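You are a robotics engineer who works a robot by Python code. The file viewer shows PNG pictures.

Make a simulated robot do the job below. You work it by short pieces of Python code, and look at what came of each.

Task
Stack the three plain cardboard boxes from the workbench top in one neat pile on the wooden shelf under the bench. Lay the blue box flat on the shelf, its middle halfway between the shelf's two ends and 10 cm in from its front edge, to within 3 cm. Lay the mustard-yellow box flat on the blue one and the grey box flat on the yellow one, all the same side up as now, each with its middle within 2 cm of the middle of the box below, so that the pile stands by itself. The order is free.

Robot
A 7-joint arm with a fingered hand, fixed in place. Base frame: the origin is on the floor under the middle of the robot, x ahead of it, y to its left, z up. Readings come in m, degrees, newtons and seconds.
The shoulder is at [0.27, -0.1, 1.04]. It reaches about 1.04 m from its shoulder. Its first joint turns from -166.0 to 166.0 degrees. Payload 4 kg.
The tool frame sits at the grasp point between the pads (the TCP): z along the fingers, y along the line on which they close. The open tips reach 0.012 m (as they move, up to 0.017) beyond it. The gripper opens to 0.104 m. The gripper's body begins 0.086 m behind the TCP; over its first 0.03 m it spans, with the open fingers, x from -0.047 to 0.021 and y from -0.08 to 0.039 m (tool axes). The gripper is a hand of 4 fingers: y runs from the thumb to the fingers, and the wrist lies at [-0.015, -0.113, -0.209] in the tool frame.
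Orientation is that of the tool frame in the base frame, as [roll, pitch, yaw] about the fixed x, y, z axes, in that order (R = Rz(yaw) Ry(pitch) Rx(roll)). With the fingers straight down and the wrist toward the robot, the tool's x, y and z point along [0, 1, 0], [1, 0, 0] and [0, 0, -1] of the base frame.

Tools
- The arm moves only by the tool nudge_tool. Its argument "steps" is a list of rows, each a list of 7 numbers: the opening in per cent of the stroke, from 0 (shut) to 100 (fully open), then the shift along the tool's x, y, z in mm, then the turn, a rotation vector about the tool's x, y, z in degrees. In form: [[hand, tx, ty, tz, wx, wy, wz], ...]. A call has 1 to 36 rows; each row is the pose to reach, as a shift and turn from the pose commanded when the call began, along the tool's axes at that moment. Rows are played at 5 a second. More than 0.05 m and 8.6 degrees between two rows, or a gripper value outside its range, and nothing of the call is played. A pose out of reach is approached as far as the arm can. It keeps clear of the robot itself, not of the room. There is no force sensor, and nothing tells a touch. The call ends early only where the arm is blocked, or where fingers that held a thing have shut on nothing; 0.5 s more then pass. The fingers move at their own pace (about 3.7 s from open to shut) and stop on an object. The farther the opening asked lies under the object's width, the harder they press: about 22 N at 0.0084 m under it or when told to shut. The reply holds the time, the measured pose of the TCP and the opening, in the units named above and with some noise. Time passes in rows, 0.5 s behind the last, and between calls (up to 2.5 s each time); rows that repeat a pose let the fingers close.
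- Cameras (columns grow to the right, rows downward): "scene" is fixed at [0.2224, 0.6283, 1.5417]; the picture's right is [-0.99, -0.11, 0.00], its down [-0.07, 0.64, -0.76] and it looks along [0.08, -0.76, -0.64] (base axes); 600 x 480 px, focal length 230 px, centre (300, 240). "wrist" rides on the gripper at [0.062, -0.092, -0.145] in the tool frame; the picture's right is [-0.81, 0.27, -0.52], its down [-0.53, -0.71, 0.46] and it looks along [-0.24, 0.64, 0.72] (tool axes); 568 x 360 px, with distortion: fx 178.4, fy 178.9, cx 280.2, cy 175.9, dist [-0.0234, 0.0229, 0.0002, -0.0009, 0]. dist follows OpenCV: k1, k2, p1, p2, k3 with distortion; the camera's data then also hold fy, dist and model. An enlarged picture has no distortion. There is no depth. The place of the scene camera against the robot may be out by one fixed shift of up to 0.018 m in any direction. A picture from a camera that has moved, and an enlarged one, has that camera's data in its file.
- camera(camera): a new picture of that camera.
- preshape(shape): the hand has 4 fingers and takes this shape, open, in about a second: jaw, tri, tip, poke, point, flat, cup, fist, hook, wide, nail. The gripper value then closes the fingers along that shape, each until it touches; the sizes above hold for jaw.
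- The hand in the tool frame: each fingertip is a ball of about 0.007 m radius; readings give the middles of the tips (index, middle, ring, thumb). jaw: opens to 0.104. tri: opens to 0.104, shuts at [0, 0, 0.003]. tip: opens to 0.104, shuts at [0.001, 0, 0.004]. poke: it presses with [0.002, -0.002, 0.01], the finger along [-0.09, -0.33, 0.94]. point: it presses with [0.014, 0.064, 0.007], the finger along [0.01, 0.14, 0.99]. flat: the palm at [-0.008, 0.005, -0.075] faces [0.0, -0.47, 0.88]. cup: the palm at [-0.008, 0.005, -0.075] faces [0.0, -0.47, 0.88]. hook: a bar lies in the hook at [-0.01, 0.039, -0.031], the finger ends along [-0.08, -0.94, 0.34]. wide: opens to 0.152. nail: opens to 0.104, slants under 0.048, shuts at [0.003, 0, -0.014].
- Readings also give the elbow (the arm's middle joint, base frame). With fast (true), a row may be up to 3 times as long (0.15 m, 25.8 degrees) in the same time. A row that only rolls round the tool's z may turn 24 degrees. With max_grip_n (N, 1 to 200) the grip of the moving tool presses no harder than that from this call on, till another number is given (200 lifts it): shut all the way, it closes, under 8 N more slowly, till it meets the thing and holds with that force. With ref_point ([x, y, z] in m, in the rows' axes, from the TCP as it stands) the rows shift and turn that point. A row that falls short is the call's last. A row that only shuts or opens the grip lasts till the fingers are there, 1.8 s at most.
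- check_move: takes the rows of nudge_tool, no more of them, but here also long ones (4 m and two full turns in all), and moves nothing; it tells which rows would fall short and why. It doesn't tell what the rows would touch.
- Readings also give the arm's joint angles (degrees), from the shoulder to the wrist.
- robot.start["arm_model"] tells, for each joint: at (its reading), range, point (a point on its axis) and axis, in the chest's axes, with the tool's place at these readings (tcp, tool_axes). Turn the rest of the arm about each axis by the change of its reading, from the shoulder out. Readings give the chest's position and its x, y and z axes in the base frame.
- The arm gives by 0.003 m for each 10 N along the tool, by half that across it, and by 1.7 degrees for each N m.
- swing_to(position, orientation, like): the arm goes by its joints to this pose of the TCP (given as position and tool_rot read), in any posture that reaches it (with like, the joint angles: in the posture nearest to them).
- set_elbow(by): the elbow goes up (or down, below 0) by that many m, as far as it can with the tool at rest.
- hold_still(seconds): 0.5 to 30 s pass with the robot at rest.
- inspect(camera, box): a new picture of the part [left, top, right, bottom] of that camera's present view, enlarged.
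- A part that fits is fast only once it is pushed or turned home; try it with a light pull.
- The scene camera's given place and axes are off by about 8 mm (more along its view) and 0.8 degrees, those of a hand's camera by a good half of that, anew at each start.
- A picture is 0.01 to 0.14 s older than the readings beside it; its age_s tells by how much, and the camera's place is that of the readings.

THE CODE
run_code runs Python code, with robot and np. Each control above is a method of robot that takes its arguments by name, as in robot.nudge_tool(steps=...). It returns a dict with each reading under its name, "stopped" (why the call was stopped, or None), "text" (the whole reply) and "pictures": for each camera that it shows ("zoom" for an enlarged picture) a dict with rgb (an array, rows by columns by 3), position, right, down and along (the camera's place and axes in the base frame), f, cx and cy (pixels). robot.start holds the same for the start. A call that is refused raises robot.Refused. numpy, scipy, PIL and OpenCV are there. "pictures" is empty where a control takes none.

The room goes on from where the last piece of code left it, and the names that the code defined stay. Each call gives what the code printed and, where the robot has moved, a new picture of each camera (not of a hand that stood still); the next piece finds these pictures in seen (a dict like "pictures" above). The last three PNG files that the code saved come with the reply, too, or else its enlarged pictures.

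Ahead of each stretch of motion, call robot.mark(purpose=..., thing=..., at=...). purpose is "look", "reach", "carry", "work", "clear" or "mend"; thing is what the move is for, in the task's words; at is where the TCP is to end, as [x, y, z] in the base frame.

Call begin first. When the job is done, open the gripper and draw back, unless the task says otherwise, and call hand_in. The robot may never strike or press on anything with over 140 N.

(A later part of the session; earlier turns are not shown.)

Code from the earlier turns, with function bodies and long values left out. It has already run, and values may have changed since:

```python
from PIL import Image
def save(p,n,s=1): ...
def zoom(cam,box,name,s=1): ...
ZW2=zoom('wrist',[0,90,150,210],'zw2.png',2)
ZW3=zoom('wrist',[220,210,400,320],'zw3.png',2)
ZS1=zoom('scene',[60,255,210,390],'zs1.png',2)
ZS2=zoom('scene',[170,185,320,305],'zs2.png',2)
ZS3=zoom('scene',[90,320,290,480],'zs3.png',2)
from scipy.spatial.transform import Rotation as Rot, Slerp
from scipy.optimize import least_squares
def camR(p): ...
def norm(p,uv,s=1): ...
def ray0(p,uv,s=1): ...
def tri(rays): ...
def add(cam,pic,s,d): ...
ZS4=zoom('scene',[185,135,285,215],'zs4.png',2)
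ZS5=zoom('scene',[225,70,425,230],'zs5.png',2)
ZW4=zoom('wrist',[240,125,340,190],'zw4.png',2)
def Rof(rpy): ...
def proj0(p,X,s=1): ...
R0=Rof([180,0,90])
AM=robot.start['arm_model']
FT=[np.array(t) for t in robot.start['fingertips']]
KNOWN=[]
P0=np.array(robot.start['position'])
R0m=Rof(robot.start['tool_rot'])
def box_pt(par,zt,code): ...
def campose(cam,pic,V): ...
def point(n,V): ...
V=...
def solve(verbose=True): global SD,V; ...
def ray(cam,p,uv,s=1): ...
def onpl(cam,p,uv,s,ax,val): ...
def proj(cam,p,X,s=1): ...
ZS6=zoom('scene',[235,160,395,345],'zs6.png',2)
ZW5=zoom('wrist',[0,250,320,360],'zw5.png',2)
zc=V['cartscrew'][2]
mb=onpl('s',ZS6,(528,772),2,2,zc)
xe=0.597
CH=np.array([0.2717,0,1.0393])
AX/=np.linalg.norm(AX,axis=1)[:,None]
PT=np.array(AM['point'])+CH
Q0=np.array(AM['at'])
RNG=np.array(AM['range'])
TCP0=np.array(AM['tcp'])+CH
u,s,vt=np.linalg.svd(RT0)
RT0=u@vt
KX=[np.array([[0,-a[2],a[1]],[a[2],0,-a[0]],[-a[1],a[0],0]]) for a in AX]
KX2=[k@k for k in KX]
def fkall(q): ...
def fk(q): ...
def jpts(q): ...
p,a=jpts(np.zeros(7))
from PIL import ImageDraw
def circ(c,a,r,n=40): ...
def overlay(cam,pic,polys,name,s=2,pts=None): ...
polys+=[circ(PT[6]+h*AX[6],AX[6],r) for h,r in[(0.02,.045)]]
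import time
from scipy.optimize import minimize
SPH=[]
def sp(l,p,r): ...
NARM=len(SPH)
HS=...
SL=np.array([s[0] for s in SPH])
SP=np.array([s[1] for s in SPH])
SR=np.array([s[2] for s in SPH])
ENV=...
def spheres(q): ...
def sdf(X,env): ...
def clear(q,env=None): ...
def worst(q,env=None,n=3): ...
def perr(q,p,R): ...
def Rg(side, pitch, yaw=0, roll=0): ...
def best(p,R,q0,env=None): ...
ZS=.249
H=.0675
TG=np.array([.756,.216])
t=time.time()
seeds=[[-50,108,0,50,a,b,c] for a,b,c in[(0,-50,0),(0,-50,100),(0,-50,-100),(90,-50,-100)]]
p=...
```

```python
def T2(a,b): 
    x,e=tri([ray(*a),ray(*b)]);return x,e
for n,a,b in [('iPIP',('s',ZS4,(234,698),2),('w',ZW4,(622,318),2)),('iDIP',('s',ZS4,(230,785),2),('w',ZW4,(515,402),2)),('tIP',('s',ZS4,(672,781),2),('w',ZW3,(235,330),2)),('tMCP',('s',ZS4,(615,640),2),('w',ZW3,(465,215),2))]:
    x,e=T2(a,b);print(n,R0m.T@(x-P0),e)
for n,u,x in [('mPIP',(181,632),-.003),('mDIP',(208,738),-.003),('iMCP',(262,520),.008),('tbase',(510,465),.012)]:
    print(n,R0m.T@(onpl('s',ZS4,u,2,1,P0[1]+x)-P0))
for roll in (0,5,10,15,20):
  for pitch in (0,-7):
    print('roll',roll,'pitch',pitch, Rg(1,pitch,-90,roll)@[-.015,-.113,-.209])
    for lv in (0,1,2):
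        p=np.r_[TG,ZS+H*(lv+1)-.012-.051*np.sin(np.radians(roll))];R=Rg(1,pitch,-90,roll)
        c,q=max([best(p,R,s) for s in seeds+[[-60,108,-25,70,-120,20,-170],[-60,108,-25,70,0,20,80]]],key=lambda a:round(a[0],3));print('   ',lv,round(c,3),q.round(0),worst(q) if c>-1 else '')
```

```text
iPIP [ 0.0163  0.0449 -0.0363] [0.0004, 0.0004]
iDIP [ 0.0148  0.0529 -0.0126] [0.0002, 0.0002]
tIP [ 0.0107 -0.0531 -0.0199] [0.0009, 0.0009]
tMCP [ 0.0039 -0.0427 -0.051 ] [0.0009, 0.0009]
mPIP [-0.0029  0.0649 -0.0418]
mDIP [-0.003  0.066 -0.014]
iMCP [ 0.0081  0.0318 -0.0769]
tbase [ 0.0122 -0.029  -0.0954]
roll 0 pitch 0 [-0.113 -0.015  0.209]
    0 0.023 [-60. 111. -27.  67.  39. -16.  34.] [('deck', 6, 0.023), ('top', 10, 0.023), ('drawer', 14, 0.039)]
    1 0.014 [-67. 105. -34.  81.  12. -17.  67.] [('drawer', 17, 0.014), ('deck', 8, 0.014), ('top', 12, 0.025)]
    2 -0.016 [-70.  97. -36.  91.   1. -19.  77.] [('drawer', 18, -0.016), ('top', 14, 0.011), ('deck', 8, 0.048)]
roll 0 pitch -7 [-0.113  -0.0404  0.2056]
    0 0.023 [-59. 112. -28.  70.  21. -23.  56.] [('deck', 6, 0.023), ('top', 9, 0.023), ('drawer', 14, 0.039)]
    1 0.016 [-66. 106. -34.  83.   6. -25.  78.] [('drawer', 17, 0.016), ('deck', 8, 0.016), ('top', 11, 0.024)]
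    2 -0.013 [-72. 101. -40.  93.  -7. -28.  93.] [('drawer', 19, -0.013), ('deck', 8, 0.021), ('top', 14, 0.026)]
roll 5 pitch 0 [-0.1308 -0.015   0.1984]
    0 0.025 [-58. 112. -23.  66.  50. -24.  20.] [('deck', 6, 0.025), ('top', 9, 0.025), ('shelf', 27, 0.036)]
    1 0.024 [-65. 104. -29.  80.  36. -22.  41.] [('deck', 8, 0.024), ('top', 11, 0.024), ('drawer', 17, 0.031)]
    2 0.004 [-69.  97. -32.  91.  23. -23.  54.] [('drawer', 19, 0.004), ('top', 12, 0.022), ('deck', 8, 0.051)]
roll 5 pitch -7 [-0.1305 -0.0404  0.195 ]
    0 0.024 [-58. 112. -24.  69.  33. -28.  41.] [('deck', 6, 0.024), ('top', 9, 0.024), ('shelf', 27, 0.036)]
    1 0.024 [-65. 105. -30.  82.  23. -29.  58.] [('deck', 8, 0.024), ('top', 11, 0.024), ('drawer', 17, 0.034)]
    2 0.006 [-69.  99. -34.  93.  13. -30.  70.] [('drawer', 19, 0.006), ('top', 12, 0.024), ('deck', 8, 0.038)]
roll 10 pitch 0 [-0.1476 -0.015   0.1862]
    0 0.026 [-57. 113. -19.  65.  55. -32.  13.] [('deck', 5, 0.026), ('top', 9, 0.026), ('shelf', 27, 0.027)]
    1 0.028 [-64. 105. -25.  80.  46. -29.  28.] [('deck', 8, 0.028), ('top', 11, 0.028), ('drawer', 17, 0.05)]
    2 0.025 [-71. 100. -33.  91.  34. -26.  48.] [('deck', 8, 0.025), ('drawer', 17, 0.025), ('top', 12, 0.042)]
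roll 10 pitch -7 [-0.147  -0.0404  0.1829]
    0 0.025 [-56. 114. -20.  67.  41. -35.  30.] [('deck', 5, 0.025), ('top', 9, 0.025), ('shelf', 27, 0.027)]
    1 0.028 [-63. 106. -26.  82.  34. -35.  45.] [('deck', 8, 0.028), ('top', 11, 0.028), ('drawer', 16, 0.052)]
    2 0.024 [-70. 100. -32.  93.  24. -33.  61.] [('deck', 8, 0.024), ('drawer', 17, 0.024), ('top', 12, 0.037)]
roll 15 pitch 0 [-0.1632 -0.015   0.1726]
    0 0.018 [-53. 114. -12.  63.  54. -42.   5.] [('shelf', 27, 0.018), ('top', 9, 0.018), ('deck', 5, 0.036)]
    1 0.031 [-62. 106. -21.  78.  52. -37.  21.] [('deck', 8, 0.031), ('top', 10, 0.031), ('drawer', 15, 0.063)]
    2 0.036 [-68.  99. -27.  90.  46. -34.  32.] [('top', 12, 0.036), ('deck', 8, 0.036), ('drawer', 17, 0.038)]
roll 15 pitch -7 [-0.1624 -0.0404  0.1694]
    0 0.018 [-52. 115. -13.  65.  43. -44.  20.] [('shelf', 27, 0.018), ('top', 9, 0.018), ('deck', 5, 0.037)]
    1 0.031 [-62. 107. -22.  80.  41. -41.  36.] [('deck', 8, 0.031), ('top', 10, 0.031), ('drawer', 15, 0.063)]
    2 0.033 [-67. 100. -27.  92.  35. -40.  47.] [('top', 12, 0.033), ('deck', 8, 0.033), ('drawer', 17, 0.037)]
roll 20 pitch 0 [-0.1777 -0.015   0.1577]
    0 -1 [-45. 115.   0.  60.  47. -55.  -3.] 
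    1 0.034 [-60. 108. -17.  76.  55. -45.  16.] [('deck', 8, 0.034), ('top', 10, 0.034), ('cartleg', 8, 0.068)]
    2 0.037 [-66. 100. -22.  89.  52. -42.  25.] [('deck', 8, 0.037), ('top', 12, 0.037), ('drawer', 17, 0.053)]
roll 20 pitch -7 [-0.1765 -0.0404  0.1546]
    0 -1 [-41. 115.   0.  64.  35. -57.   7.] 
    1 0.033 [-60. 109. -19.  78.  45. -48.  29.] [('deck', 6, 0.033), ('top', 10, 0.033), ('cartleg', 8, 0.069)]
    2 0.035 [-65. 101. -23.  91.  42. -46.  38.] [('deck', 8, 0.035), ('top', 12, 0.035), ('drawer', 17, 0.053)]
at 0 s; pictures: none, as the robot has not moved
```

```python
zt=V['zt'][0]
print([onpl('s',ZS2,u,2,2,zt) for u in [(140,393),(340,410),(395,317),(210,303),(268,350)]])
yy=onpl('s',ZS2,(268,350),2,2,zt)[1]
print([onpl('s',ZS2,u,2,1,yy) for u in [(175,40),(60,45),(5,80),(325,350)]])
print([onpl('s',ZS2,u,2,1,yy+.07) for u in [(175,40),(60,45),(5,80),(325,350)]])
def ik(p,R,q0,w=None,it=30,lam=1e-3):
    q=np.array(q0,float);w=np.ones(7) if w is None else np.array(w,float)
    for _ in range(it):
        a,B=fk(q);e=np.r_[p-a,0.3*Rot.from_matrix(R@B.T).as_rotvec()]
        if np.linalg.norm(e)<1e-5:break
        P,A=jpts(q);J=np.r_[np.cross(A,a-P).T,0.3*A.T]
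        dq=w*(J.T@np.linalg.solve((J*w)@J.T+lam**2*np.eye(6),e));dq=np.degrees(dq);dq*=min(1,15/np.abs(dq).max())
        q=np.clip(q+dq,RNG[:,0],RNG[:,1])
    return q
def grasp(k,roll,depth):
    cx,cy,yaw,L,W,Hh=V[k];R=Rg(1,0,np.degrees(yaw),roll)
    return np.array([cx-.004,cy-.001,V['zt'][0]+Hh-depth]),R
def lin(p0,Ra,p1,Rb,n):
    sl=Slerp([0,1],Rot.from_matrix([Ra,Rb]));return [(p0+(p1-p0)*t,sl(t).as_matrix()) for t in np.linspace(0,1,n+1)[1:]]
def track(path,q,w=None):
    out=[]
    for p,R in path: q=ik(p,R,q,w);out.append(q)
    return np.array(out)
pg,Rgr=grasp('b',8,.02)
qs=track(lin(TCP0,RT0,pg+[0,0,.06],Rgr,20),Q0);print(qs[-1]);qA=qs[-1]
for pB,yaw in [((.5,.33,.97),-45),((.5,.38,.95),-70),((.5,.4,.95),-90)]:
    qs=track(lin(pg+[0,0,.06],Rgr,np.array(pB),Rg(1,0,yaw,8),20),qA);print(qs[-1].round(0),worst(qs[-1]))
    qs=track(lin(np.array(pB),Rg(1,0,yaw,8),np.array([.55,.33,.4]),Rg(1,0,-90,8),20),qs[-1])
    for q in qs[1::2]: print('   ',q.round(0),worst(q))
    qs=track(lin(np.array([.55,.33,.4]),Rg(1,0,-90,8),np.array([.756,.216,.3]),Rg(1,0,-90,8),6),qs[-1])
    for q in qs[1::2]: print('   ',q.round(0),worst(q))
```

```text
[array([ 0.8032, -0.1302,  0.852 ]), array([ 0.6839, -0.1306,  0.852 ]), array([ 0.686 , -0.2202,  0.852 ]), array([ 0.8026, -0.2187,  0.852 ]), array([ 0.7479, -0.1786,  0.852 ])]
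[array([ 0.7446, -0.1786,  1.0572]), array([ 0.8102, -0.1786,  1.0491]), array([ 0.8493, -0.1786,  1.0251]), array([ 0.7119, -0.1786,  0.8558])]
[array([ 0.6986, -0.1086,  1.098 ]), array([ 0.7585, -0.1086,  1.0906]), array([ 0.7943, -0.1086,  1.0687]), array([ 0.6687, -0.1086,  0.9139])]
[ -48.3193   29.5169  -23.9945  109.2544   78.3327   50.9205 -118.9149]
[-125.   19.  -66.  137.  164.    9. -141.] [('mcam', 14, -0.061), ('mast', 12, 0.017), ('top', 41, 0.117)]
    [-119.   31.  -60.  139.  164.   17. -131.] [('mcam', 13, -0.089), ('mast', 11, -0.04), ('top', 41, 0.06)]
    [-117.   43.  -58.  139.  164.   23. -120.] [('mcam', 12, -0.089), ('mast', 10, -0.051), ('top', 41, 0.006)]
    [-117.   56.  -56.  137.  164.   27. -107.] [('mcam', 10, -0.039), ('mast', 12, -0.012), ('top', 41, -0.002)]
    [-118.   68.  -55.  134.  164.   29.  -94.] [('top', 39, 0.004), ('mast', 12, 0.01), ('deck', 21, 0.022)]
    [-119.   78.  -54.  129.  164.   28.  -81.] [('deck', 19, -0.023), ('cartleg', 19, 0.022), ('mast', 12, 0.022)]
    [-119.   87.  -51.  124.  164.   24.  -71.] [('deck', 17, -0.03), ('cartleg', 18, -0.003), ('mast', 12, 0.027)]
    [-119.   94.  -49.  117.  164.   20.  -62.] [('deck', 17, -0.017), ('cartleg', 17, -0.009), ('mast', 12, 0.029)]
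    [-117.   99.  -46.  109.  164.   14.  -55.] [('deck', 11, -0.004), ('cartleg', 17, -0.001), ('mast', 4, 0.032)]
    [-114.  104.  -44.  100.  164.    7.  -50.] [('deck', 8, -0.016), ('cartleg', 17, 0.008), ('mast', 4, 0.018)]
    [-110.  109.  -41.   89.  164.   -1.  -46.] [('deck', 8, -0.048), ('cartleg', 8, -0.007), ('mast', 5, -0.002)]
    [-104.  117.  -45.   85.  164.    4.  -45.] [('deck', 8, -0.054), ('cartleg', 8, -0.049), ('mast', 5, -0.039)]
    [-96. 118. -50.  78. 164.   8. -45.] [('mast', 6, -0.072), ('deck', 6, -0.049), ('cartleg', 8, -0.046)]
    [-86. 118. -57.  71. 164.  11. -47.] [('deck', 7, -0.05), ('cartleg', 8, -0.048), ('mast', 6, -0.032)]
[-128.   37.  -66.  125.  164.   -9. -109.] [('mcam', 13, -0.064), ('mast', 12, -0.052), ('top', 41, 0.097)]
    [-124.   44.  -62.  127.  164.   -4. -102.] [('mcam', 12, -0.053), ('mast', 11, -0.033), ('top', 41, 0.043)]
    [-121.   51.  -58.  127.  164.    1.  -96.] [('mcam', 12, -0.043), ('mast', 11, -0.006), ('top', 41, 0.005)]
    [-119.   59.  -55.  126.  164.    5.  -89.] [('mcam', 11, -0.005), ('top', 40, 0.004), ('mast', 11, 0.017)]
    [-118.   68.  -52.  124.  164.    8.  -81.] [('top', 39, 0.017), ('deck', 19, 0.029), ('mast', 5, 0.031)]
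    [-117.   76.  -50.  121.  164.    9.  -74.] [('deck', 19, 0.005), ('mast', 4, 0.03), ('cartleg', 19, 0.035)]
    [-116.   83.  -48.  117.  164.   10.  -67.] [('deck', 19, 0.006), ('cartleg', 19, 0.026), ('mast', 4, 0.027)]
    [-115.   90.  -46.  112.  164.    9.  -61.] [('deck', 17, 0.01), ('cartleg', 17, 0.021), ('mast', 4, 0.024)]
    [-114.   97.  -44.  105.  164.    6.  -55.] [('deck', 11, 0.011), ('mast', 4, 0.018), ('cartleg', 17, 0.02)]
    [-113.  103.  -42.   98.  164.    3.  -50.] [('deck', 8, -0.007), ('mast', 4, 0.01), ('cartleg', 11, 0.018)]
    [-110.  109.  -41.   89.  164.   -1.  -46.] [('deck', 8, -0.048), ('cartleg', 8, -0.007), ('mast', 5, -0.002)]
    [-104.  117.  -45.   85.  164.    4.  -45.] [('deck', 8, -0.054), ('cartleg', 8, -0.049), ('mast', 5, -0.039)]
    [-96. 118. -50.  78. 164.   8. -45.] [('mast', 6, -0.072), ('deck', 6, -0.049), ('cartleg', 8, -0.046)]
    [-86. 118. -57.  71. 164.  11. -47.] [('deck', 7, -0.05), ('cartleg', 8, -0.048), ('mast', 6, -0.032)]
[-125.   41.  -61.  114.  164.  -30.  -91.] [('mcam', 12, -0.046), ('mast', 11, -0.02), ('top', 32, 0.1)]
    [-122.   46.  -57.  117.  164.  -24.  -87.] [('mcam', 12, -0.034), ('mast', 10, -0.004), ('top', 32, 0.047)]
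    [-119.   52.  -54.  118.  164.  -17.  -83.] [('mcam', 11, -0.022), ('top', 41, 0.014), ('mast', 10, 0.014)]
    [-117.   59.  -51.  119.  164.  -12.  -79.] [('mcam', 10, -0.0), ('top', 40, 0.012), ('mast', 5, 0.022)]
    [-115.   66.  -48.  118.  164.   -7.  -74.] [('mast', 5, 0.018), ('top', 39, 0.021), ('mcam', 5, 0.024)]
    [-114.   73.  -46.  116.  164.   -3.  -69.] [('mast', 5, 0.018), ('mcam', 5, 0.039), ('deck', 19, 0.04)]
    [-113.   80.  -45.  113.  164.   -1.  -64.] [('mast', 4, 0.014), ('deck', 17, 0.031), ('cartleg', 19, 0.05)]
    [-113.   88.  -43.  108.  164.    1.  -59.] [('mast', 4, 0.012), ('deck', 17, 0.027), ('cartleg', 17, 0.039)]
    [-112.   95.  -42.  103.  164.    2.  -54.] [('mast', 4, 0.009), ('deck', 12, 0.021), ('cartleg', 17, 0.032)]
    [-111.  102.  -42.   97.  164.    1.  -50.] [('deck', 8, 0.001), ('mast', 4, 0.005), ('cartleg', 11, 0.023)]
    [-110.  109.  -41.   89.  164.   -1.  -46.] [('deck', 8, -0.048), ('cartleg', 8, -0.007), ('mast', 5, -0.002)]
    [-104.  117.  -45.   85.  164.    4.  -45.] [('deck', 8, -0.054), ('cartleg', 8, -0.049), ('mast', 5, -0.039)]
    [-96. 118. -50.  78. 164.   8. -45.] [('mast', 6, -0.072), ('deck', 6, -0.049), ('cartleg', 8, -0.046)]
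    [-86. 118. -57.  71. 164.  11. -47.] [('deck', 7, -0.05), ('cartleg', 8, -0.048), ('mast', 6, -0.032)]
at 0 s; pictures: none, as the robot has not moved
```

```python
ENV['reel']=([.65,-.23,.85],[.85,-.08,1.11])
def fkN(Q):
    n=len(Q);R=np.tile(np.eye(3),(n,1,1));t=np.zeros((n,3));X=np.zeros((n,len(SP),3))
    for i in range(7):
        a=np.radians(Q[:,i]-Q0[i])[:,None,None];Ri=np.eye(3)+np.sin(a)*KX[i]+(1-np.cos(a))*KX2[i]
        t=t+np.einsum('nij,nj->ni',R,PT[i]-Ri@PT[i]);R=R@Ri
        m=SL==i
        if m.any(): X[:,m]=np.einsum('nij,kj->nki',R,SP[m])+t[:,None]
    return X,R@TCP0+t,R@RT0
BG=np.array([[a,b,c] for a in np.linspace(-.079,.079,5) for b in(-.044,0,.044) for c in(-.034,0,.034) if (abs(a)>.07)+(b!=0)+(c!=0)>=2])
def held(k,pg,Rgr):
    c=np.array([V[k][0],V[k][1],V['zt'][0]+H/2]);Rb=Rot.from_euler('z',V[k][2]).as_matrix()
    return Rgr.T@(c-pg),Rgr.T@Rb
def evalQ(Q,env,hb=None):
    X,P,R=fkN(Q);r=SR;tilt=np.zeros(len(Q))
    if hb is not None:
        B=BG@hb[1].T+hb[0];X=np.concatenate([X,np.einsum('nij,kj->nki',R,B)+P[:,None]],1);r=np.r_[SR,np.zeros(len(B))]
        tilt=np.degrees(np.arccos(np.clip((R@hb[1])[:,2,2],-1,1)))
    D=sdf(X.reshape(-1,3),env).reshape(len(Q),len(r),-1)-r[None,:,None]
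    D[:,:7,list(env).index('base')]=1
    return D,tilt,P,R
def interp(W,n=12):
    W=np.array(W);return np.concatenate([W[i]+np.outer(np.linspace(0,1,n+1)[(i>0):],W[i+1]-W[i]) for i in range(len(W)-1)])
def envfor(ks,lv):
    e=dict(ENV)
    for k in ks: e['box'+k]=([V[k][0]-.08,V[k][1]-.045,.85],[V[k][0]+.08,V[k][1]+.045,.921])
    if lv>0: e['pile']=([TG[0]-.045,TG[1]-.08,.24],[TG[0]+.045,TG[1]+.08,ZS+H*lv])
    return e
def report(W,env,hb=None,n=30):
    for i in range(len(W)-1):
        Q=interp(W[i:i+2],n);D,tilt,P,R=evalQ(Q,env,hb);m=D.min((0,1))
        u=P[-1]-P[0];dev=np.linalg.norm(np.cross(P-P[0],u/np.linalg.norm(u)),axis=1).max()
        print(' seg',i,'to',np.round(W[i+1]),P[-1].round(3),'tilt %.0f dev %.2f sink %.3f'%(tilt.max(),dev,min(P[0,2],P[-1,2])-P[:,2].min()))
        print('     ',[(list(env)[j],tuple(int(v) for v in np.unravel_index(D[:,:,j].argmin(),D.shape[:2])),round(float(m[j]),3)) for j in np.argsort(m)[:5]])
def optpath(qa,qd,init,env,hb,marg=.045,wt=1):
    def res(x):
        W=np.vstack([qa,x.reshape(-1,7),qd]);Q=interp(W,14);D,tilt,P,R=evalQ(Q,env,hb)
        D=np.concatenate([D[:,:NARM].min(1),D[:,NARM:].min(1)],1)
        return np.r_[(np.maximum(marg-D,0).ravel()/.01)**1.5,wt*tilt/12,np.diff(W,axis=0).ravel()/60,np.diff(P,axis=0).ravel()/.06]
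    n=len(init);s=least_squares(res,np.array(init,float).ravel(),bounds=(np.tile(RNG[:,0]+4,n),np.tile(RNG[:,1]-4,n)),diff_step=None,max_nfev=60,x_scale=10)
    return np.vstack([qa,s.x.reshape(-1,7),qd]),s.cost
t=time.time()
PL={}
for k,lv,roll,others in [('b',0,7,'yg'),('y',1,10,'g'),('g',2,13,'')]:
    pg,Rgr=grasp(k,roll,.021);hb=held(k,pg,Rgr);env=envfor(others,lv)
    qA=ik(pg+[-.02,0,.10],Rgr,[-35,30,0,108,65,50,-119])
    Rp=Rg(1,0,-90,roll);pp=np.r_[TG,ZS+H*(lv+.5)]-Rp@hb[0]
    c,qD=best(pp+[0,0,.02],Rp,[-60,108,-25,70,45,-30,20])
    print(k,qA.round(0),qD.round(0),c)
    qB=ik(np.array([.52,.42,.95]),Rg(1,0,-60,roll),[-70,35,-10,105,60,20,-60])
    qC=ik(np.array([.55,.35,pp[2]+.1]),Rp,[-85,100,-25,85,40,-10,20])
    for init in ([qB,qC],):
        W,cost=optpath(qA,qD,[np.clip(q,RNG[:,0]+5,RNG[:,1]-5) for q in init],env,hb);print(cost);report(W,env,hb)
    PL[k]=W
print(time.time()-t)
```

```text
b [ -35.   22.   -5.  110.   66.   43. -108.] [-60. 110. -23.  70.  51. -26.  21.] 0.027303044002847145
Traceback (most recent call last):
  File "code13", line 53, in <module>
    W,cost=optpath(qA,qD,[np.clip(q,RNG[:,0]+5,RNG[:,1]-5) for q in init],env,hb);print(cost);report(W,env,hb)
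           ~~~~~~~^^^^^^^^^^^^^^^^^^^^^^^^^^^^^^^^^^^^^^^^^^^^^^^^^^^^^^^^^^^^^^^
  File "code13", line 40, in optpath
    n=len(init);s=least_squares(res,np.array(init,float).ravel(),bounds=(np.tile(RNG[:,0]+4,n),np.tile(RNG[:,1]-4,n)),diff_step=None,max_nfev=60,x_scale=10)
                  ~~~~~~~~~~~~~^^^^^^^^^^^^^^^^^^^^^^^^^^^^^^^^^^^^^^^^^^^^^^^^^^^^^^^^^^^^^^^^^^^^^^^^^^^^^^^^^^^^^^^^^^^^^^^^^^^^^^^^^^^^^^^^^^^^^^^^^^^^^
  File "code13", line 37, in res
    W=np.vstack([qa,x.reshape(-1,7),qd]);Q=interp(W,14);D,tilt,P,R=evalQ(Q,env,hb)
                                                                   ~~~~~^^^^^^^^^^
  File "code13", line 17, in evalQ
    B=BG@hb[1].T+hb[0];X=np.concatenate([X,np.einsum('nij,kj->nki',R,B)+P[:,None]],1);r=np.r_[SR,np.zeros(len(B))]
      ~~^~~~~~~~
ValueError: matmul: Input operand 1 has a mismatch in its core dimension 0, with gufunc signature (n?,k),(k,m?)->(n?,m?) (size 3 is different from 0)
at 0 s; pictures: none, as the robot has not moved
```

```python
BG=np.array([[a,b,c] for a in np.linspace(-.079,.079,5) for b in(-.044,0,.044) for c in(-.034,0,.034) if int(abs(a)>.07)+int(b!=0)+int(c!=0)>=2])
t=time.time()
for k,lv,roll,others in [('b',0,7,'yg'),('y',1,10,'g'),('g',2,13,'')]:
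    pg,Rgr=grasp(k,roll,.021);hb=held(k,pg,Rgr);env=envfor(others,lv)
    qA=ik(pg+[-.02,0,.10],Rgr,[-35,30,0,108,65,50,-119])
    Rp=Rg(1,0,-90,roll);pp=np.r_[TG,ZS+H*(lv+.5)]-Rp@hb[0]
    c,qD=best(pp+[0,0,.02],Rp,[-60,108,-25,70,45,-30,20])
    print(k,qA.round(0),qD.round(0),c)
    qB=ik(np.array([.52,.42,.95]),Rg(1,0,-60,roll),[-70,35,-10,105,60,20,-60])
    qC=ik(np.array([.55,.35,pp[2]+.1]),Rp,[-85,100,-25,85,40,-10,20])
    for init in ([qB,qC],):
        W,cost=optpath(qA,qD,[np.clip(q,RNG[:,0]+5,RNG[:,1]-5) for q in init],env,hb);print(cost);report(W,env,hb)
    PL[k]=W
print(time.time()-t)
```

```text
b [ -35.   22.   -5.  110.   66.   43. -108.] [-60. 110. -23.  70.  51. -26.  21.] 0.027303044002847145
1593.8955698255581
 seg 0 to [-137.   16.  -67.   85.   37.   45.  -30.] [0.295 0.53  1.292] tilt 5 dev 0.06 sink 0.000
      [('mcam', (16, 12), 0.042), ('boxg', (2, 67), 0.044), ('boxy', (0, 50), 0.06), ('top', (0, 67), 0.099), ('mast', (21, 11), 0.101)]
 seg 1 to [-145.   56.  -58.  104.   20.   16.   47.] [0.196 0.548 0.873] tilt 4 dev 0.04 sink 0.000
      [('mcam', (10, 15), 0.04), ('mast', (13, 12), 0.065), ('deck', (30, 0), 0.184), ('cartleg', (30, 62), 0.21), ('base', (30, 8), 0.245)]
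 seg 2 to [-60. 110. -23.  70.  51. -26.  21.] [0.755 0.22  0.316] tilt 3 dev 0.17 sink 0.000
      [('mast', (17, 5), -0.058), ('deck', (26, 8), 0.003), ('shelf', (30, 67), 0.02), ('top', (30, 10), 0.027), ('drawer', (17, 26), 0.039)]
y [ -21.   17.   -8.  121.   67.   53. -124.] [-65. 103. -26.  83.  45. -29.  31.] 0.028471526098645457
1501.0819519941751
 seg 0 to [-134.   18.  -65.   87.   55.   46.  -54.] [0.271 0.544 1.269] tilt 5 dev 0.10 sink 0.000
      [('mcam', (20, 12), 0.044), ('reel', (0, 19), 0.064), ('boxg', (9, 67), 0.084), ('mast', (25, 12), 0.098), ('top', (0, 42), 0.099)]
 seg 1 to [-153.   66.  -60.   99.   53.   11.   18.] [0.08  0.569 0.827] tilt 5 dev 0.05 sink 0.000
      [('mcam', (7, 14), 0.039), ('mast', (9, 12), 0.067), ('deck', (30, 0), 0.164), ('cartleg', (30, 0), 0.205), ('base', (25, 7), 0.246)]
 seg 2 to [-65. 103. -26.  83.  45. -29.  31.] [0.755 0.22  0.383] tilt 5 dev 0.17 sink 0.000
      [('mast', (19, 5), -0.058), ('pile', (30, 47), 0.02), ('deck', (28, 8), 0.02), ('top', (30, 11), 0.028), ('drawer', (30, 17), 0.038)]
g [ -41.   31.   -0.   99.   73.   38. -106.] [-67.  95. -26.  93.  42. -33.  33.] 0.026395619592688033
1589.357025572021
 seg 0 to [-127.    2.  -47.   94.   35.   39.  -42.] [0.272 0.485 1.3  ] tilt 5 dev 0.06 sink 0.000
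      [('mcam', (6, 8), 0.036), ('top', (0, 47), 0.099), ('mast', (18, 12), 0.11), ('drawer', (0, 56), 0.132), ('hL', (0, 47), 0.177)]
 seg 1 to [-151.   81.  -48.   90.   58.   -5.   17.] [0.024 0.579 0.666] tilt 5 dev 0.11 sink 0.000
      [('mcam', (8, 15), 0.037), ('mast', (10, 12), 0.065), ('deck', (30, 0), 0.133), ('cartleg', (30, 17), 0.141), ('base', (22, 7), 0.244)]
 seg 2 to [-67.  95. -26.  93.  42. -33.  33.] [0.755 0.22  0.45 ] tilt 4 dev 0.16 sink 0.000
      [('mast', (19, 5), -0.058), ('pile', (30, 42), 0.02), ('top', (30, 12), 0.026), ('drawer', (30, 19), 0.026), ('deck', (24, 11), 0.034)]
8.14110255241394
at 0 s; pictures: none, as the robot has not moved
```

```python
LO=RNG[:,0]+4;HI=RNG[:,1]-4;LO[0]=-100;HI[0]=10
def optpath(qa,qd,init,env,hb,marg=.045,wt=1):
    def res(x):
        W=np.vstack([qa,x.reshape(-1,7),qd]);Q=interp(W,16);D,tilt,P,R=evalQ(Q,env,hb)
        D=np.concatenate([D[:,:NARM].min(1),D[:,NARM:].min(1)],1)
        return np.r_[(np.maximum(marg-D,0).ravel()/.01)**1.5,wt*tilt/12,np.diff(W,axis=0).ravel()/60,np.diff(P,axis=0).ravel()/.06]
    n=len(init);s=least_squares(res,np.clip(np.array(init,float),LO+.5,HI-.5).ravel(),bounds=(np.tile(LO,n),np.tile(HI,n)),max_nfev=80,x_scale=10)
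    return np.vstack([qa,s.x.reshape(-1,7),qd]),s.cost
t=time.time()
for k,lv,roll,others in [('b',0,7,'yg'),('y',1,10,'g'),('g',2,13,'')]:
    pg,Rgr=grasp(k,roll,.021);hb=held(k,pg,Rgr);env=envfor(others,lv)
    qA=ik(pg+[-.02,0,.10],Rgr,[-35,30,0,108,65,50,-119])
    Rp=Rg(1,0,-90,roll);pp=np.r_[TG,ZS+H*(lv+.5)]-Rp@hb[0]
    c,qD=best(pp+[0,0,.02],Rp,[-60,108,-25,70,45,-30,20])
    print(k,qA.round(0),qD.round(0),c)
    for init in ([[-75,30,-10,110,45,20,-40],[-80,98,-25,88,45,-15,20]],[[-60,20,-10,125,60,40,-100],[-70,98,-20,88,60,-15,0]],[[-80,60,-15,100,45,10,-20]]):
        W,cost=optpath(qA,qD,init,env,hb);print(cost);report(W,env,hb)
print(time.time()-t)
```

```text
b [ -35.   22.   -5.  110.   66.   43. -108.] [-60. 110. -23.  70.  51. -26.  21.] 0.027303044002847145
40.231972366013515
 seg 0 to [ -1.  13.  61. 138.  44.   2. -74.] [0.463 0.296 0.961] tilt 10 dev 0.01 sink 0.000
      [('boxg', (8, 56), 0.039), ('mcam', (30, 17), 0.046), ('boxy', (18, 62), 0.049), ('deck', (30, 42), 0.055), ('top', (20, 67), 0.057)]
 seg 1 to [-65.  78.  39. 106.  54. -77. -34.] [0.332 0.485 0.617] tilt 10 dev 0.12 sink 0.000
      [('mcam', (28, 5), 0.038), ('top', (10, 67), 0.039), ('deck', (1, 42), 0.054), ('boxg', (7, 68), 0.068), ('hL', (15, 67), 0.073)]
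 seg 2 to [-60. 110. -23.  70.  51. -26.  21.] [0.755 0.22  0.316] tilt 6 dev 0.06 sink 0.000
      [('shelf', (30, 67), 0.02), ('top', (29, 10), 0.027), ('deck', (30, 6), 0.027), ('mcam', (0, 6), 0.042), ('cartleg', (12, 19), 0.05)]
39.814879881665334
 seg 0 to [  7.  15.  67. 139.  50.   6. -88.] [0.458 0.278 0.956] tilt 9 dev 0.02 sink 0.000
      [('boxg', (8, 60), 0.04), ('deck', (30, 45), 0.046), ('boxy', (18, 62), 0.048), ('top', (22, 67), 0.054), ('mcam', (30, 17), 0.059)]
 seg 1 to [-65.  78.  41. 106.  53. -78. -36.] [0.319 0.495 0.631] tilt 9 dev 0.12 sink 0.000
      [('mcam', (28, 5), 0.039), ('top', (10, 67), 0.039), ('deck', (0, 45), 0.046), ('boxg', (8, 68), 0.07), ('hL', (15, 67), 0.074)]
 seg 2 to [-60. 110. -23.  70.  51. -26.  21.] [0.755 0.22  0.316] tilt 6 dev 0.06 sink 0.000
      [('shelf', (30, 67), 0.02), ('top', (29, 10), 0.027), ('deck', (30, 6), 0.027), ('mcam', (0, 6), 0.039), ('cartleg', (13, 19), 0.052)]
491.5022937574198
 seg 0 to [-46.  47.  62. 101. -52.  42. -15.] [0.277 0.5   0.932] tilt 31 dev 0.07 sink 0.035
      [('boxg', (6, 67), -0.009), ('top', (9, 67), 0.007), ('mcam', (30, 12), 0.013), ('deck', (18, 42), 0.053), ('drawer', (7, 67), 0.057)]
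 seg 1 to [-60. 110. -23.  70.  51. -26.  21.] [0.755 0.22  0.316] tilt 40 dev 0.18 sink 0.000
      [('top', (24, 12), 0.002), ('mcam', (0, 12), 0.013), ('shelf', (28, 47), 0.015), ('deck', (30, 6), 0.027), ('drawer', (24, 17), 0.044)]
y [ -21.   17.   -8.  121.   67.   53. -124.] [-65. 103. -26.  83.  45. -29.  31.] 0.028471526098645457
39.48670362378701
 seg 0 to [ -13.   32.   57.  116.   29.   42. -112.] [0.404 0.372 0.987] tilt 6 dev 0.04 sink 0.033
      [('boxg', (14, 67), 0.038), ('top', (15, 67), 0.048), ('reel', (0, 19), 0.064), ('deck', (22, 47), 0.069), ('drawer', (11, 67), 0.086)]
 seg 1 to [-63.  76.  18. 104.  40. -68. -18.] [0.504 0.477 0.592] tilt 12 dev 0.07 sink 0.000
      [('mcam', (30, 6), 0.038), ('hL', (18, 69), 0.043), ('deck', (30, 17), 0.044), ('top', (13, 64), 0.054), ('cartleg', (30, 19), 0.06)]
 seg 2 to [-65. 103. -26.  83.  45. -29.  31.] [0.755 0.22  0.383] tilt 12 dev 0.03 sink 0.000
      [('pile', (30, 47), 0.02), ('deck', (30, 8), 0.028), ('top', (30, 11), 0.028), ('mcam', (0, 6), 0.038), ('drawer', (30, 17), 0.038)]
40.21080269507201
 seg 0 to [  -3.   31.   74.  124.   33.   24. -100.] [0.361 0.383 1.018] tilt 8 dev 0.06 sink 0.048
      [('boxg', (13, 68), 0.041), ('top', (14, 67), 0.042), ('mcam', (30, 23), 0.043), ('reel', (0, 19), 0.064), ('deck', (21, 45), 0.068)]
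 seg 1 to [-71.  82.  -8. 108.  -9. -67.  11.] [0.488 0.435 0.525] tilt 10 dev 0.06 sink 0.000
      [('mcam', (27, 6), 0.038), ('deck', (30, 15), 0.04), ('hL', (15, 69), 0.04), ('cartleg', (30, 23), 0.044), ('top', (12, 64), 0.047)]
 seg 2 to [-65. 103. -26.  83.  45. -29.  31.] [0.755 0.22  0.383] tilt 10 dev 0.03 sink 0.000
      [('pile', (30, 47), 0.02), ('deck', (30, 8), 0.028), ('top', (30, 11), 0.028), ('drawer', (30, 17), 0.038), ('cartleg', (0, 23), 0.044)]
163.96102109184028
 seg 0 to [-43.  40.  55. 107.  18.  26. -93.] [0.215 0.491 0.965] tilt 10 dev 0.08 sink 0.039
      [('boxg', (10, 68), 0.011), ('mcam', (30, 12), 0.019), ('top', (12, 67), 0.027), ('reel', (0, 19), 0.064), ('drawer', (9, 67), 0.071)]
 seg 1 to [-65. 103. -26.  83.  45. -29.  31.] [0.755 0.22  0.383] tilt 34 dev 0.15 sink 0.002
      [('pile', (27, 52), 0.011), ('top', (25, 12), 0.018), ('mcam', (0, 12), 0.019), ('deck', (30, 8), 0.028), ('drawer', (28, 17), 0.037)]
g [ -41.   31.   -0.   99.   73.   38. -106.] [-67.  95. -26.  93.  42. -33.  33.] 0.026395619592688033
46.53021645268936
 seg 0 to [-39.  56.  49.  79.  23.  19. -84.] [0.453 0.671 0.971] tilt 11 dev 0.04 sink 0.032
      [('top', (16, 67), 0.041), ('mcam', (5, 6), 0.061), ('drawer', (13, 67), 0.077), ('hL', (16, 67), 0.119), ('mast', (2, 6), 0.158)]
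 seg 1 to [-70.  82.  -3. 100.  43. -60.  -3.] [0.616 0.411 0.541] tilt 12 dev 0.11 sink 0.003
      [('mcam', (25, 6), 0.038), ('drawer', (30, 26), 0.038), ('hL', (12, 69), 0.04), ('top', (7, 64), 0.043), ('deck', (30, 14), 0.058)]
 seg 2 to [-67.  95. -26.  93.  42. -33.  33.] [0.755 0.22  0.45 ] tilt 12 dev 0.01 sink 0.000
      [('pile', (30, 42), 0.02), ('top', (30, 12), 0.026), ('drawer', (30, 19), 0.026), ('mcam', (0, 6), 0.045), ('deck', (5, 12), 0.057)]
46.23362538855743
 seg 0 to [-29.  46.  59. 101.  37.   7. -94.] [0.402 0.586 1.002] tilt 11 dev 0.06 sink 0.057
      [('top', (14, 67), 0.04), ('mcam', (0, 6), 0.065), ('drawer', (12, 67), 0.075), ('hL', (14, 67), 0.118), ('mast', (0, 6), 0.158)]
 seg 1 to [-69.  81.  -2. 105.  38. -64.   1.] [0.603 0.393 0.547] tilt 13 dev 0.08 sink 0.000
      [('mcam', (26, 6), 0.038), ('hL', (13, 69), 0.039), ('drawer', (30, 26), 0.04), ('deck', (30, 15), 0.045), ('top', (9, 69), 0.053)]
 seg 2 to [-67.  95. -26.  93.  42. -33.  33.] [0.755 0.22  0.45 ] tilt 12 dev 0.01 sink 0.000
      [('pile', (30, 42), 0.02), ('top', (30, 12), 0.026), ('drawer', (30, 19), 0.026), ('mcam', (0, 6), 0.043), ('deck', (0, 15), 0.045)]
66.34515553933706
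 seg 0 to [-48.  53.  64.  93.  85. -58. -96.] [0.353 0.609 0.961] tilt 10 dev 0.08 sink 0.025
      [('mcam', (30, 11), 0.034), ('top', (18, 67), 0.038), ('drawer', (14, 67), 0.076), ('hL', (17, 67), 0.116), ('mast', (30, 12), 0.13)]
 seg 1 to [-67.  95. -26.  93.  42. -33.  33.] [0.755 0.22  0.45 ] tilt 12 dev 0.14 sink 0.002
      [('pile', (28, 52), 0.016), ('top', (30, 12), 0.026), ('drawer', (30, 19), 0.026), ('hL', (11, 39), 0.03), ('mcam', (0, 11), 0.034)]
28.163079977035522
at 0 s; pictures: none, as the robot has not moved
```

```python
CMD=[np.array([.4769,.094,1.1816]),R0.copy()];LOG=[]
def rows_of(path,hand):
    p0,Ra=CMD;hand=np.broadcast_to(hand,len(path))
    return [[float(h)]+[float(v) for v in Ra.T@(p-p0)*1000]+[float(v) for v in Rot.from_matrix(Ra.T@R).as_rotvec(degrees=True)] for (p,R),h in zip(path,hand)]
def after(r):
    global LAST,QN
    LAST=r;LOG.append(r);QN=np.array(r['joint angles']);print(r['text']);print('stopped',r['stopped'],'| cmd',CMD[0],'fk',fk(QN)[0],'rot err',Rot.from_matrix(Rof(r['tool_rot'])@CMD[1].T).as_rotvec(degrees=True))
def go(path,hand,**kw):
    r=robot.nudge_tool(steps=rows_of(path,hand),**kw);CMD[:]=[np.array(path[-1][0]),path[-1][1]];after(r);return r
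def ease(n,a=.3):
    t=(np.arange(n)+.5)/n;v=np.minimum(1,np.minimum(t,1-t)/a);return np.cumsum(v)/v.sum()
def line(p1,Rb,n,p0=None,Ra=None):
    p0=CMD[0] if p0 is None else p0;Ra=CMD[1] if Ra is None else Ra
    sl=Slerp([0,1],Rot.from_matrix([Ra,Rb]));return [(p0+(np.array(p1)-p0)*t,sl(min(t,1)).as_matrix()) for t in ease(n)]
pg,Rgr=grasp('b',7,.021)
path=line(pg+[0,0,.065],Rgr,17)
print(robot.check_move(steps=rows_of(path,100))['text'])
qs=track(path,Q0);print(qs[-1]);print(min([worst(q,envfor('byg',0))[0] for q in qs],key=lambda a:a[2]))
robot.mark(purpose='reach',thing='blue box',at=[float(v) for v in pg])
r=go(path,100)
```

```text
every row is in reach
fingertips at the last pose, as now bent (base frame): [[0.698, 0.356, 0.969], [0.715, 0.358, 0.968], [0.732, 0.357, 0.972], [0.704, 0.24, 0.955]]
[ -46.1896   28.613   -20.8071  108.6823   75.2256   49.0559 -116.382 ]
('mcam', 23, -0.002)
clock: 4.5
position: [0.7037, 0.2993, 0.9646]
tool_rot: [172.9, -0.4, -179.7]
finger_gap: 0.1039
shape: jaw
fingertips: [[0.0063, 0.0587, 0.0032], [-0.0109, 0.059, 0.0036], [-0.0279, 0.059, 0.0005], [0.0, -0.0587, 0.0016]]
joint angles: [-45.4, 28.0, -19.4, 108.8, 74.4, 48.4, -115.6]
elbow: [0.4437, 0.0583, 1.3961]
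joints allow a turn about the tool's z of: [360.0, -160.0]
chest position: [0.2714, 0.0001, 1.0385]
chest axes: [[1.0, 0.0, -0.0017], [0.0, 1.0, 0.0], [0.0017, 0.0, 1.0]]
stopped None | cmd [0.7051 0.2984 0.9636] fk [0.7024 0.2997 0.9668] rot err [0.098  0.4005 0.0293]
at 5 s; pictures: scene, wrist
```

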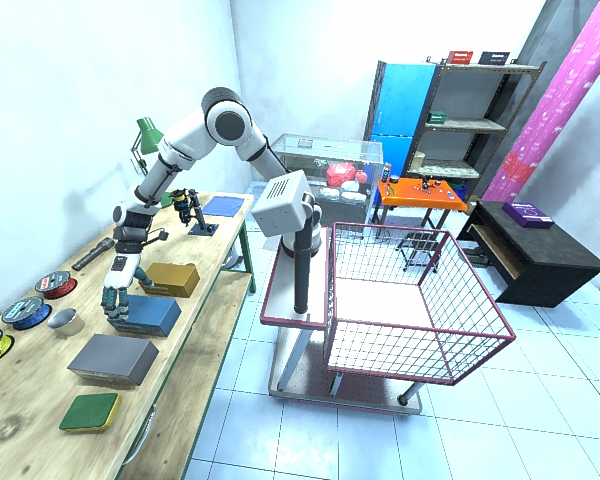

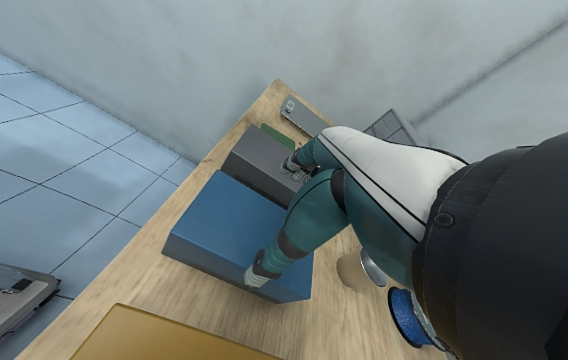

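```python
def zoom(cam,box,name=None,s=2,grp=0):
    r=robot.inspect(camera=cam,box=box); z=dict(r['pictures']['zoom']);z['grp']=grp
    if name: save(z,name,s)
    return z
def wire(c,Rb,dim=(.158,.088,H)):
    C=np.array([[a,b,cc] for cc in(-1,1) for a,b in[(-1,-1),(1,-1),(1,1),(-1,1)]])*np.array(dim)/2@Rb.T+c
    return [np.linspace(C[i],C[j],6) for i,j in[(0,1),(1,2),(2,3),(3,0),(4,5),(5,6),(6,7),(7,4),(0,4),(1,5),(2,6),(3,7)]]
A1=zoom('wrist',[100,115,340,325],'a1.png',2,1)
A2=zoom('scene',[85,255,195,345],'a2.png',2,1)
print(A1['position'],seen['wrist']['position'])
for k in 'byg':
    for c in ['tNL','tNR','tFR','tFL','bNR','bFR','bNL']: print(k,c,proj('w',A1,point(k+'_'+c,V),2).round(0),end='; ')
    print()
P1=np.array(LAST['position']);R1=Rof(LAST['tool_rot'])
print([proj('s',A2,P1+R1@t,2).round(0) for t in FT])
```

```text
[0.6416 0.1897 1.0978] [0.6416 0.1897 1.0978]
b tNL [552. 184.]; b tNR [391. 398.]; b tFR [865. 621.]; b tFL [884. 384.]; b bNR [360. 468.]; b bFR [753. 640.]; b bNL [502. 272.]; 
y tNL [211. 635.]; y tNR [-669. 1801.]; y tFR [ 779. 1683.]; y tFL [846. 854.]; y bNR [-259. 1320.]; y bFR [ 610. 1377.]; y bNL [222. 658.]; 
g tNL [669.  29.]; g tNR [599. 122.]; g tFR [890. 310.]; g tFL [900. 193.]; g bNR [548. 210.]; g bFR [808. 363.]; g bNL [619. 112.]; 
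[array([435., 676.]), array([369., 671.]), array([300., 656.]), array([712., 332.])]
at 5 s; pictures: a1.png, a2.png
```

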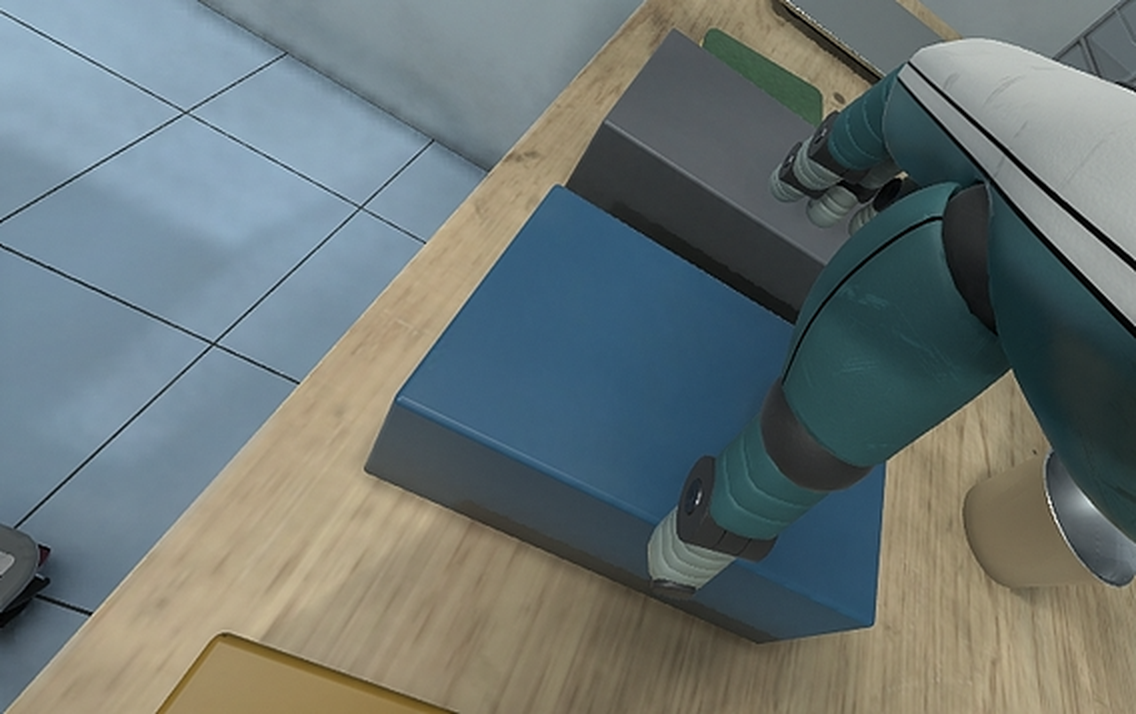

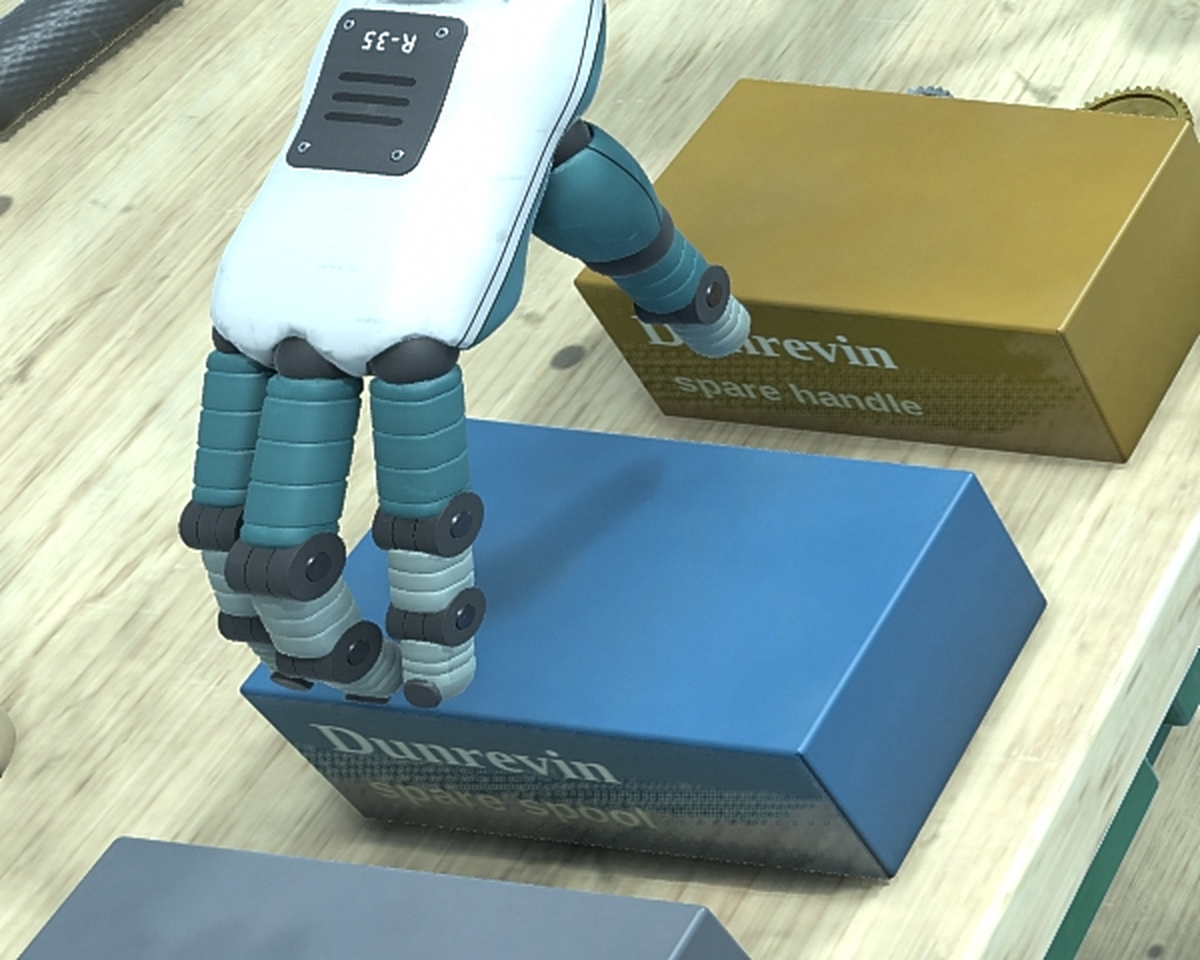

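```python
print(proj('w',A1,point('fl0',V),2))
V['pose1']=np.zeros(6)
add('w',A1,2,{'b_tNL':(557,183),'b_tNR':(396,400),'b_tFR':(874,626),'b_bNR':(363,470),'b_bFR':(757,644),'y_tNL':(221,630),'g_tNL':(674,28),'g_tNR':(604,121)})
if np.linalg.norm(proj('w',A1,point('fl0',V),2)-[214,343])<15: add('w',A1,2,{'fl0':(214,343)})
for uv,i in[((442,670),0),((374,667),1),((718,328),3)]: KNOWN.append(('s',A2,uv,2,P1+R1@FT[i],.0015))
solve()
for k in ['cs','cw','pose1','zt','zs','b','y','g','shL','shR','cartscrew','tcR']: print(k,V[k],SD[k])
pg,Rgr=grasp('b',7,.021);print(pg-CMD[0])
assert np.linalg.norm((pg-CMD[0])[:2])<.005
path=line(pg,Rgr,6)
path=[(np.r_[pg[:2],p[2]] if i>0 else p,R) for i,(p,R) in enumerate(path)]
r=go(path+[path[-1]]*2,[100]*7+[55])
A3=zoom('wrist',[130,90,370,300],'a3.png',2,2)
A4=zoom('scene',[85,265,195,355],'a4.png',2,2)
```

```text
[511.0909 292.1814]
res g_bFL s [2.5682 0.2306]
known [ 0.5533  0.073  -0.0494 -0.632   0.1853 -0.0163  0.4815 -0.0349  0.1251  0.1131 -0.0135  0.0569  0.6447 -0.4248 -0.2862  0.4504  0.222   0.1329 -0.2893
  0.3739  0.9911  0.958   0.0462 -0.5996  0.8266 -1.0041  0.8253 -0.0421  0.7456  0.3178  0.4633 -0.2839  0.0365 -0.328   0.7161  0.0061 -0.1733 -0.4012
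 -0.1747  0.1874 -0.7159 -0.0423 -0.1864  0.4316]
cs [ 0.0129  0.0125  0.0006 -0.0084  0.0115 -0.014 ] [0.0025 0.0018 0.0022 0.0019 0.0038 0.0025]
cw [ 0.0041 -0.0002  0.0037  0.0028  0.004  -0.0025] [0.001  0.0011 0.0012 0.0035 0.0031 0.0034]
pose1 [-0.0002  0.0002 -0.0007 -0.0001 -0.0005  0.0011] [0.0009 0.0009 0.0009 0.0023 0.0024 0.0022]
zt [0.8518] [0.0013]
zs [0.2479] [0.0031]
b [0.7103 0.3001 0.0049 0.1582 0.0887 0.0676] [0.001  0.0008 0.0044 0.0006 0.0004 0.0005]
y [0.7106 0.1602 0.0027 0.1581 0.0884 0.0677] [0.001  0.0009 0.0047 0.0007 0.0005 0.0007]
g [0.7099 0.4304 0.0025 0.1586 0.0887 0.0673] [0.0013 0.0009 0.0043 0.0006 0.0004 0.0005]
shL [0.6569 0.873 ] [0.0029 0.0029]
shR [ 0.659  -0.4362] [0.0041 0.0039]
cartscrew [0.3635 0.2518 0.8589] [0.001  0.0012 0.002 ]
tcR [ 0.5996 -0.5243] [0.0032 0.0035]
[ 0.0012  0.0007 -0.0652]
clock: 7.3
position: [0.7047, 0.3005, 0.9008]
tool_rot: [172.7, -0.3, -179.8]
finger_gap: 0.0927
shape: jaw
fingertips: [[0.0056, 0.0569, 0.0032], [-0.0113, 0.0477, 0.0039], [-0.027, 0.0488, 0.0003], [0.0003, -0.0522, 0.0043]]
joint angles: [-43.5, 34.1, -17.3, 110.6, 83.0, 47.0, -126.3]
elbow: [0.4727, 0.0759, 1.3725]
joints allow a turn about the tool's z of: [70.0, -170.0]
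chest position: [0.2713, 0.0001, 1.0385]
chest axes: [[1.0, 0.0, -0.0017], [0.0, 1.0, 0.0], [0.0017, 0.0, 1.0]]
stopped None | cmd [0.7063 0.2991 0.8984] fk [0.704  0.3006 0.9032] rot err [ 0.2987  0.3012 -0.0795]
at 7 s; pictures: scene, wrist, a3.png, a4.png
```

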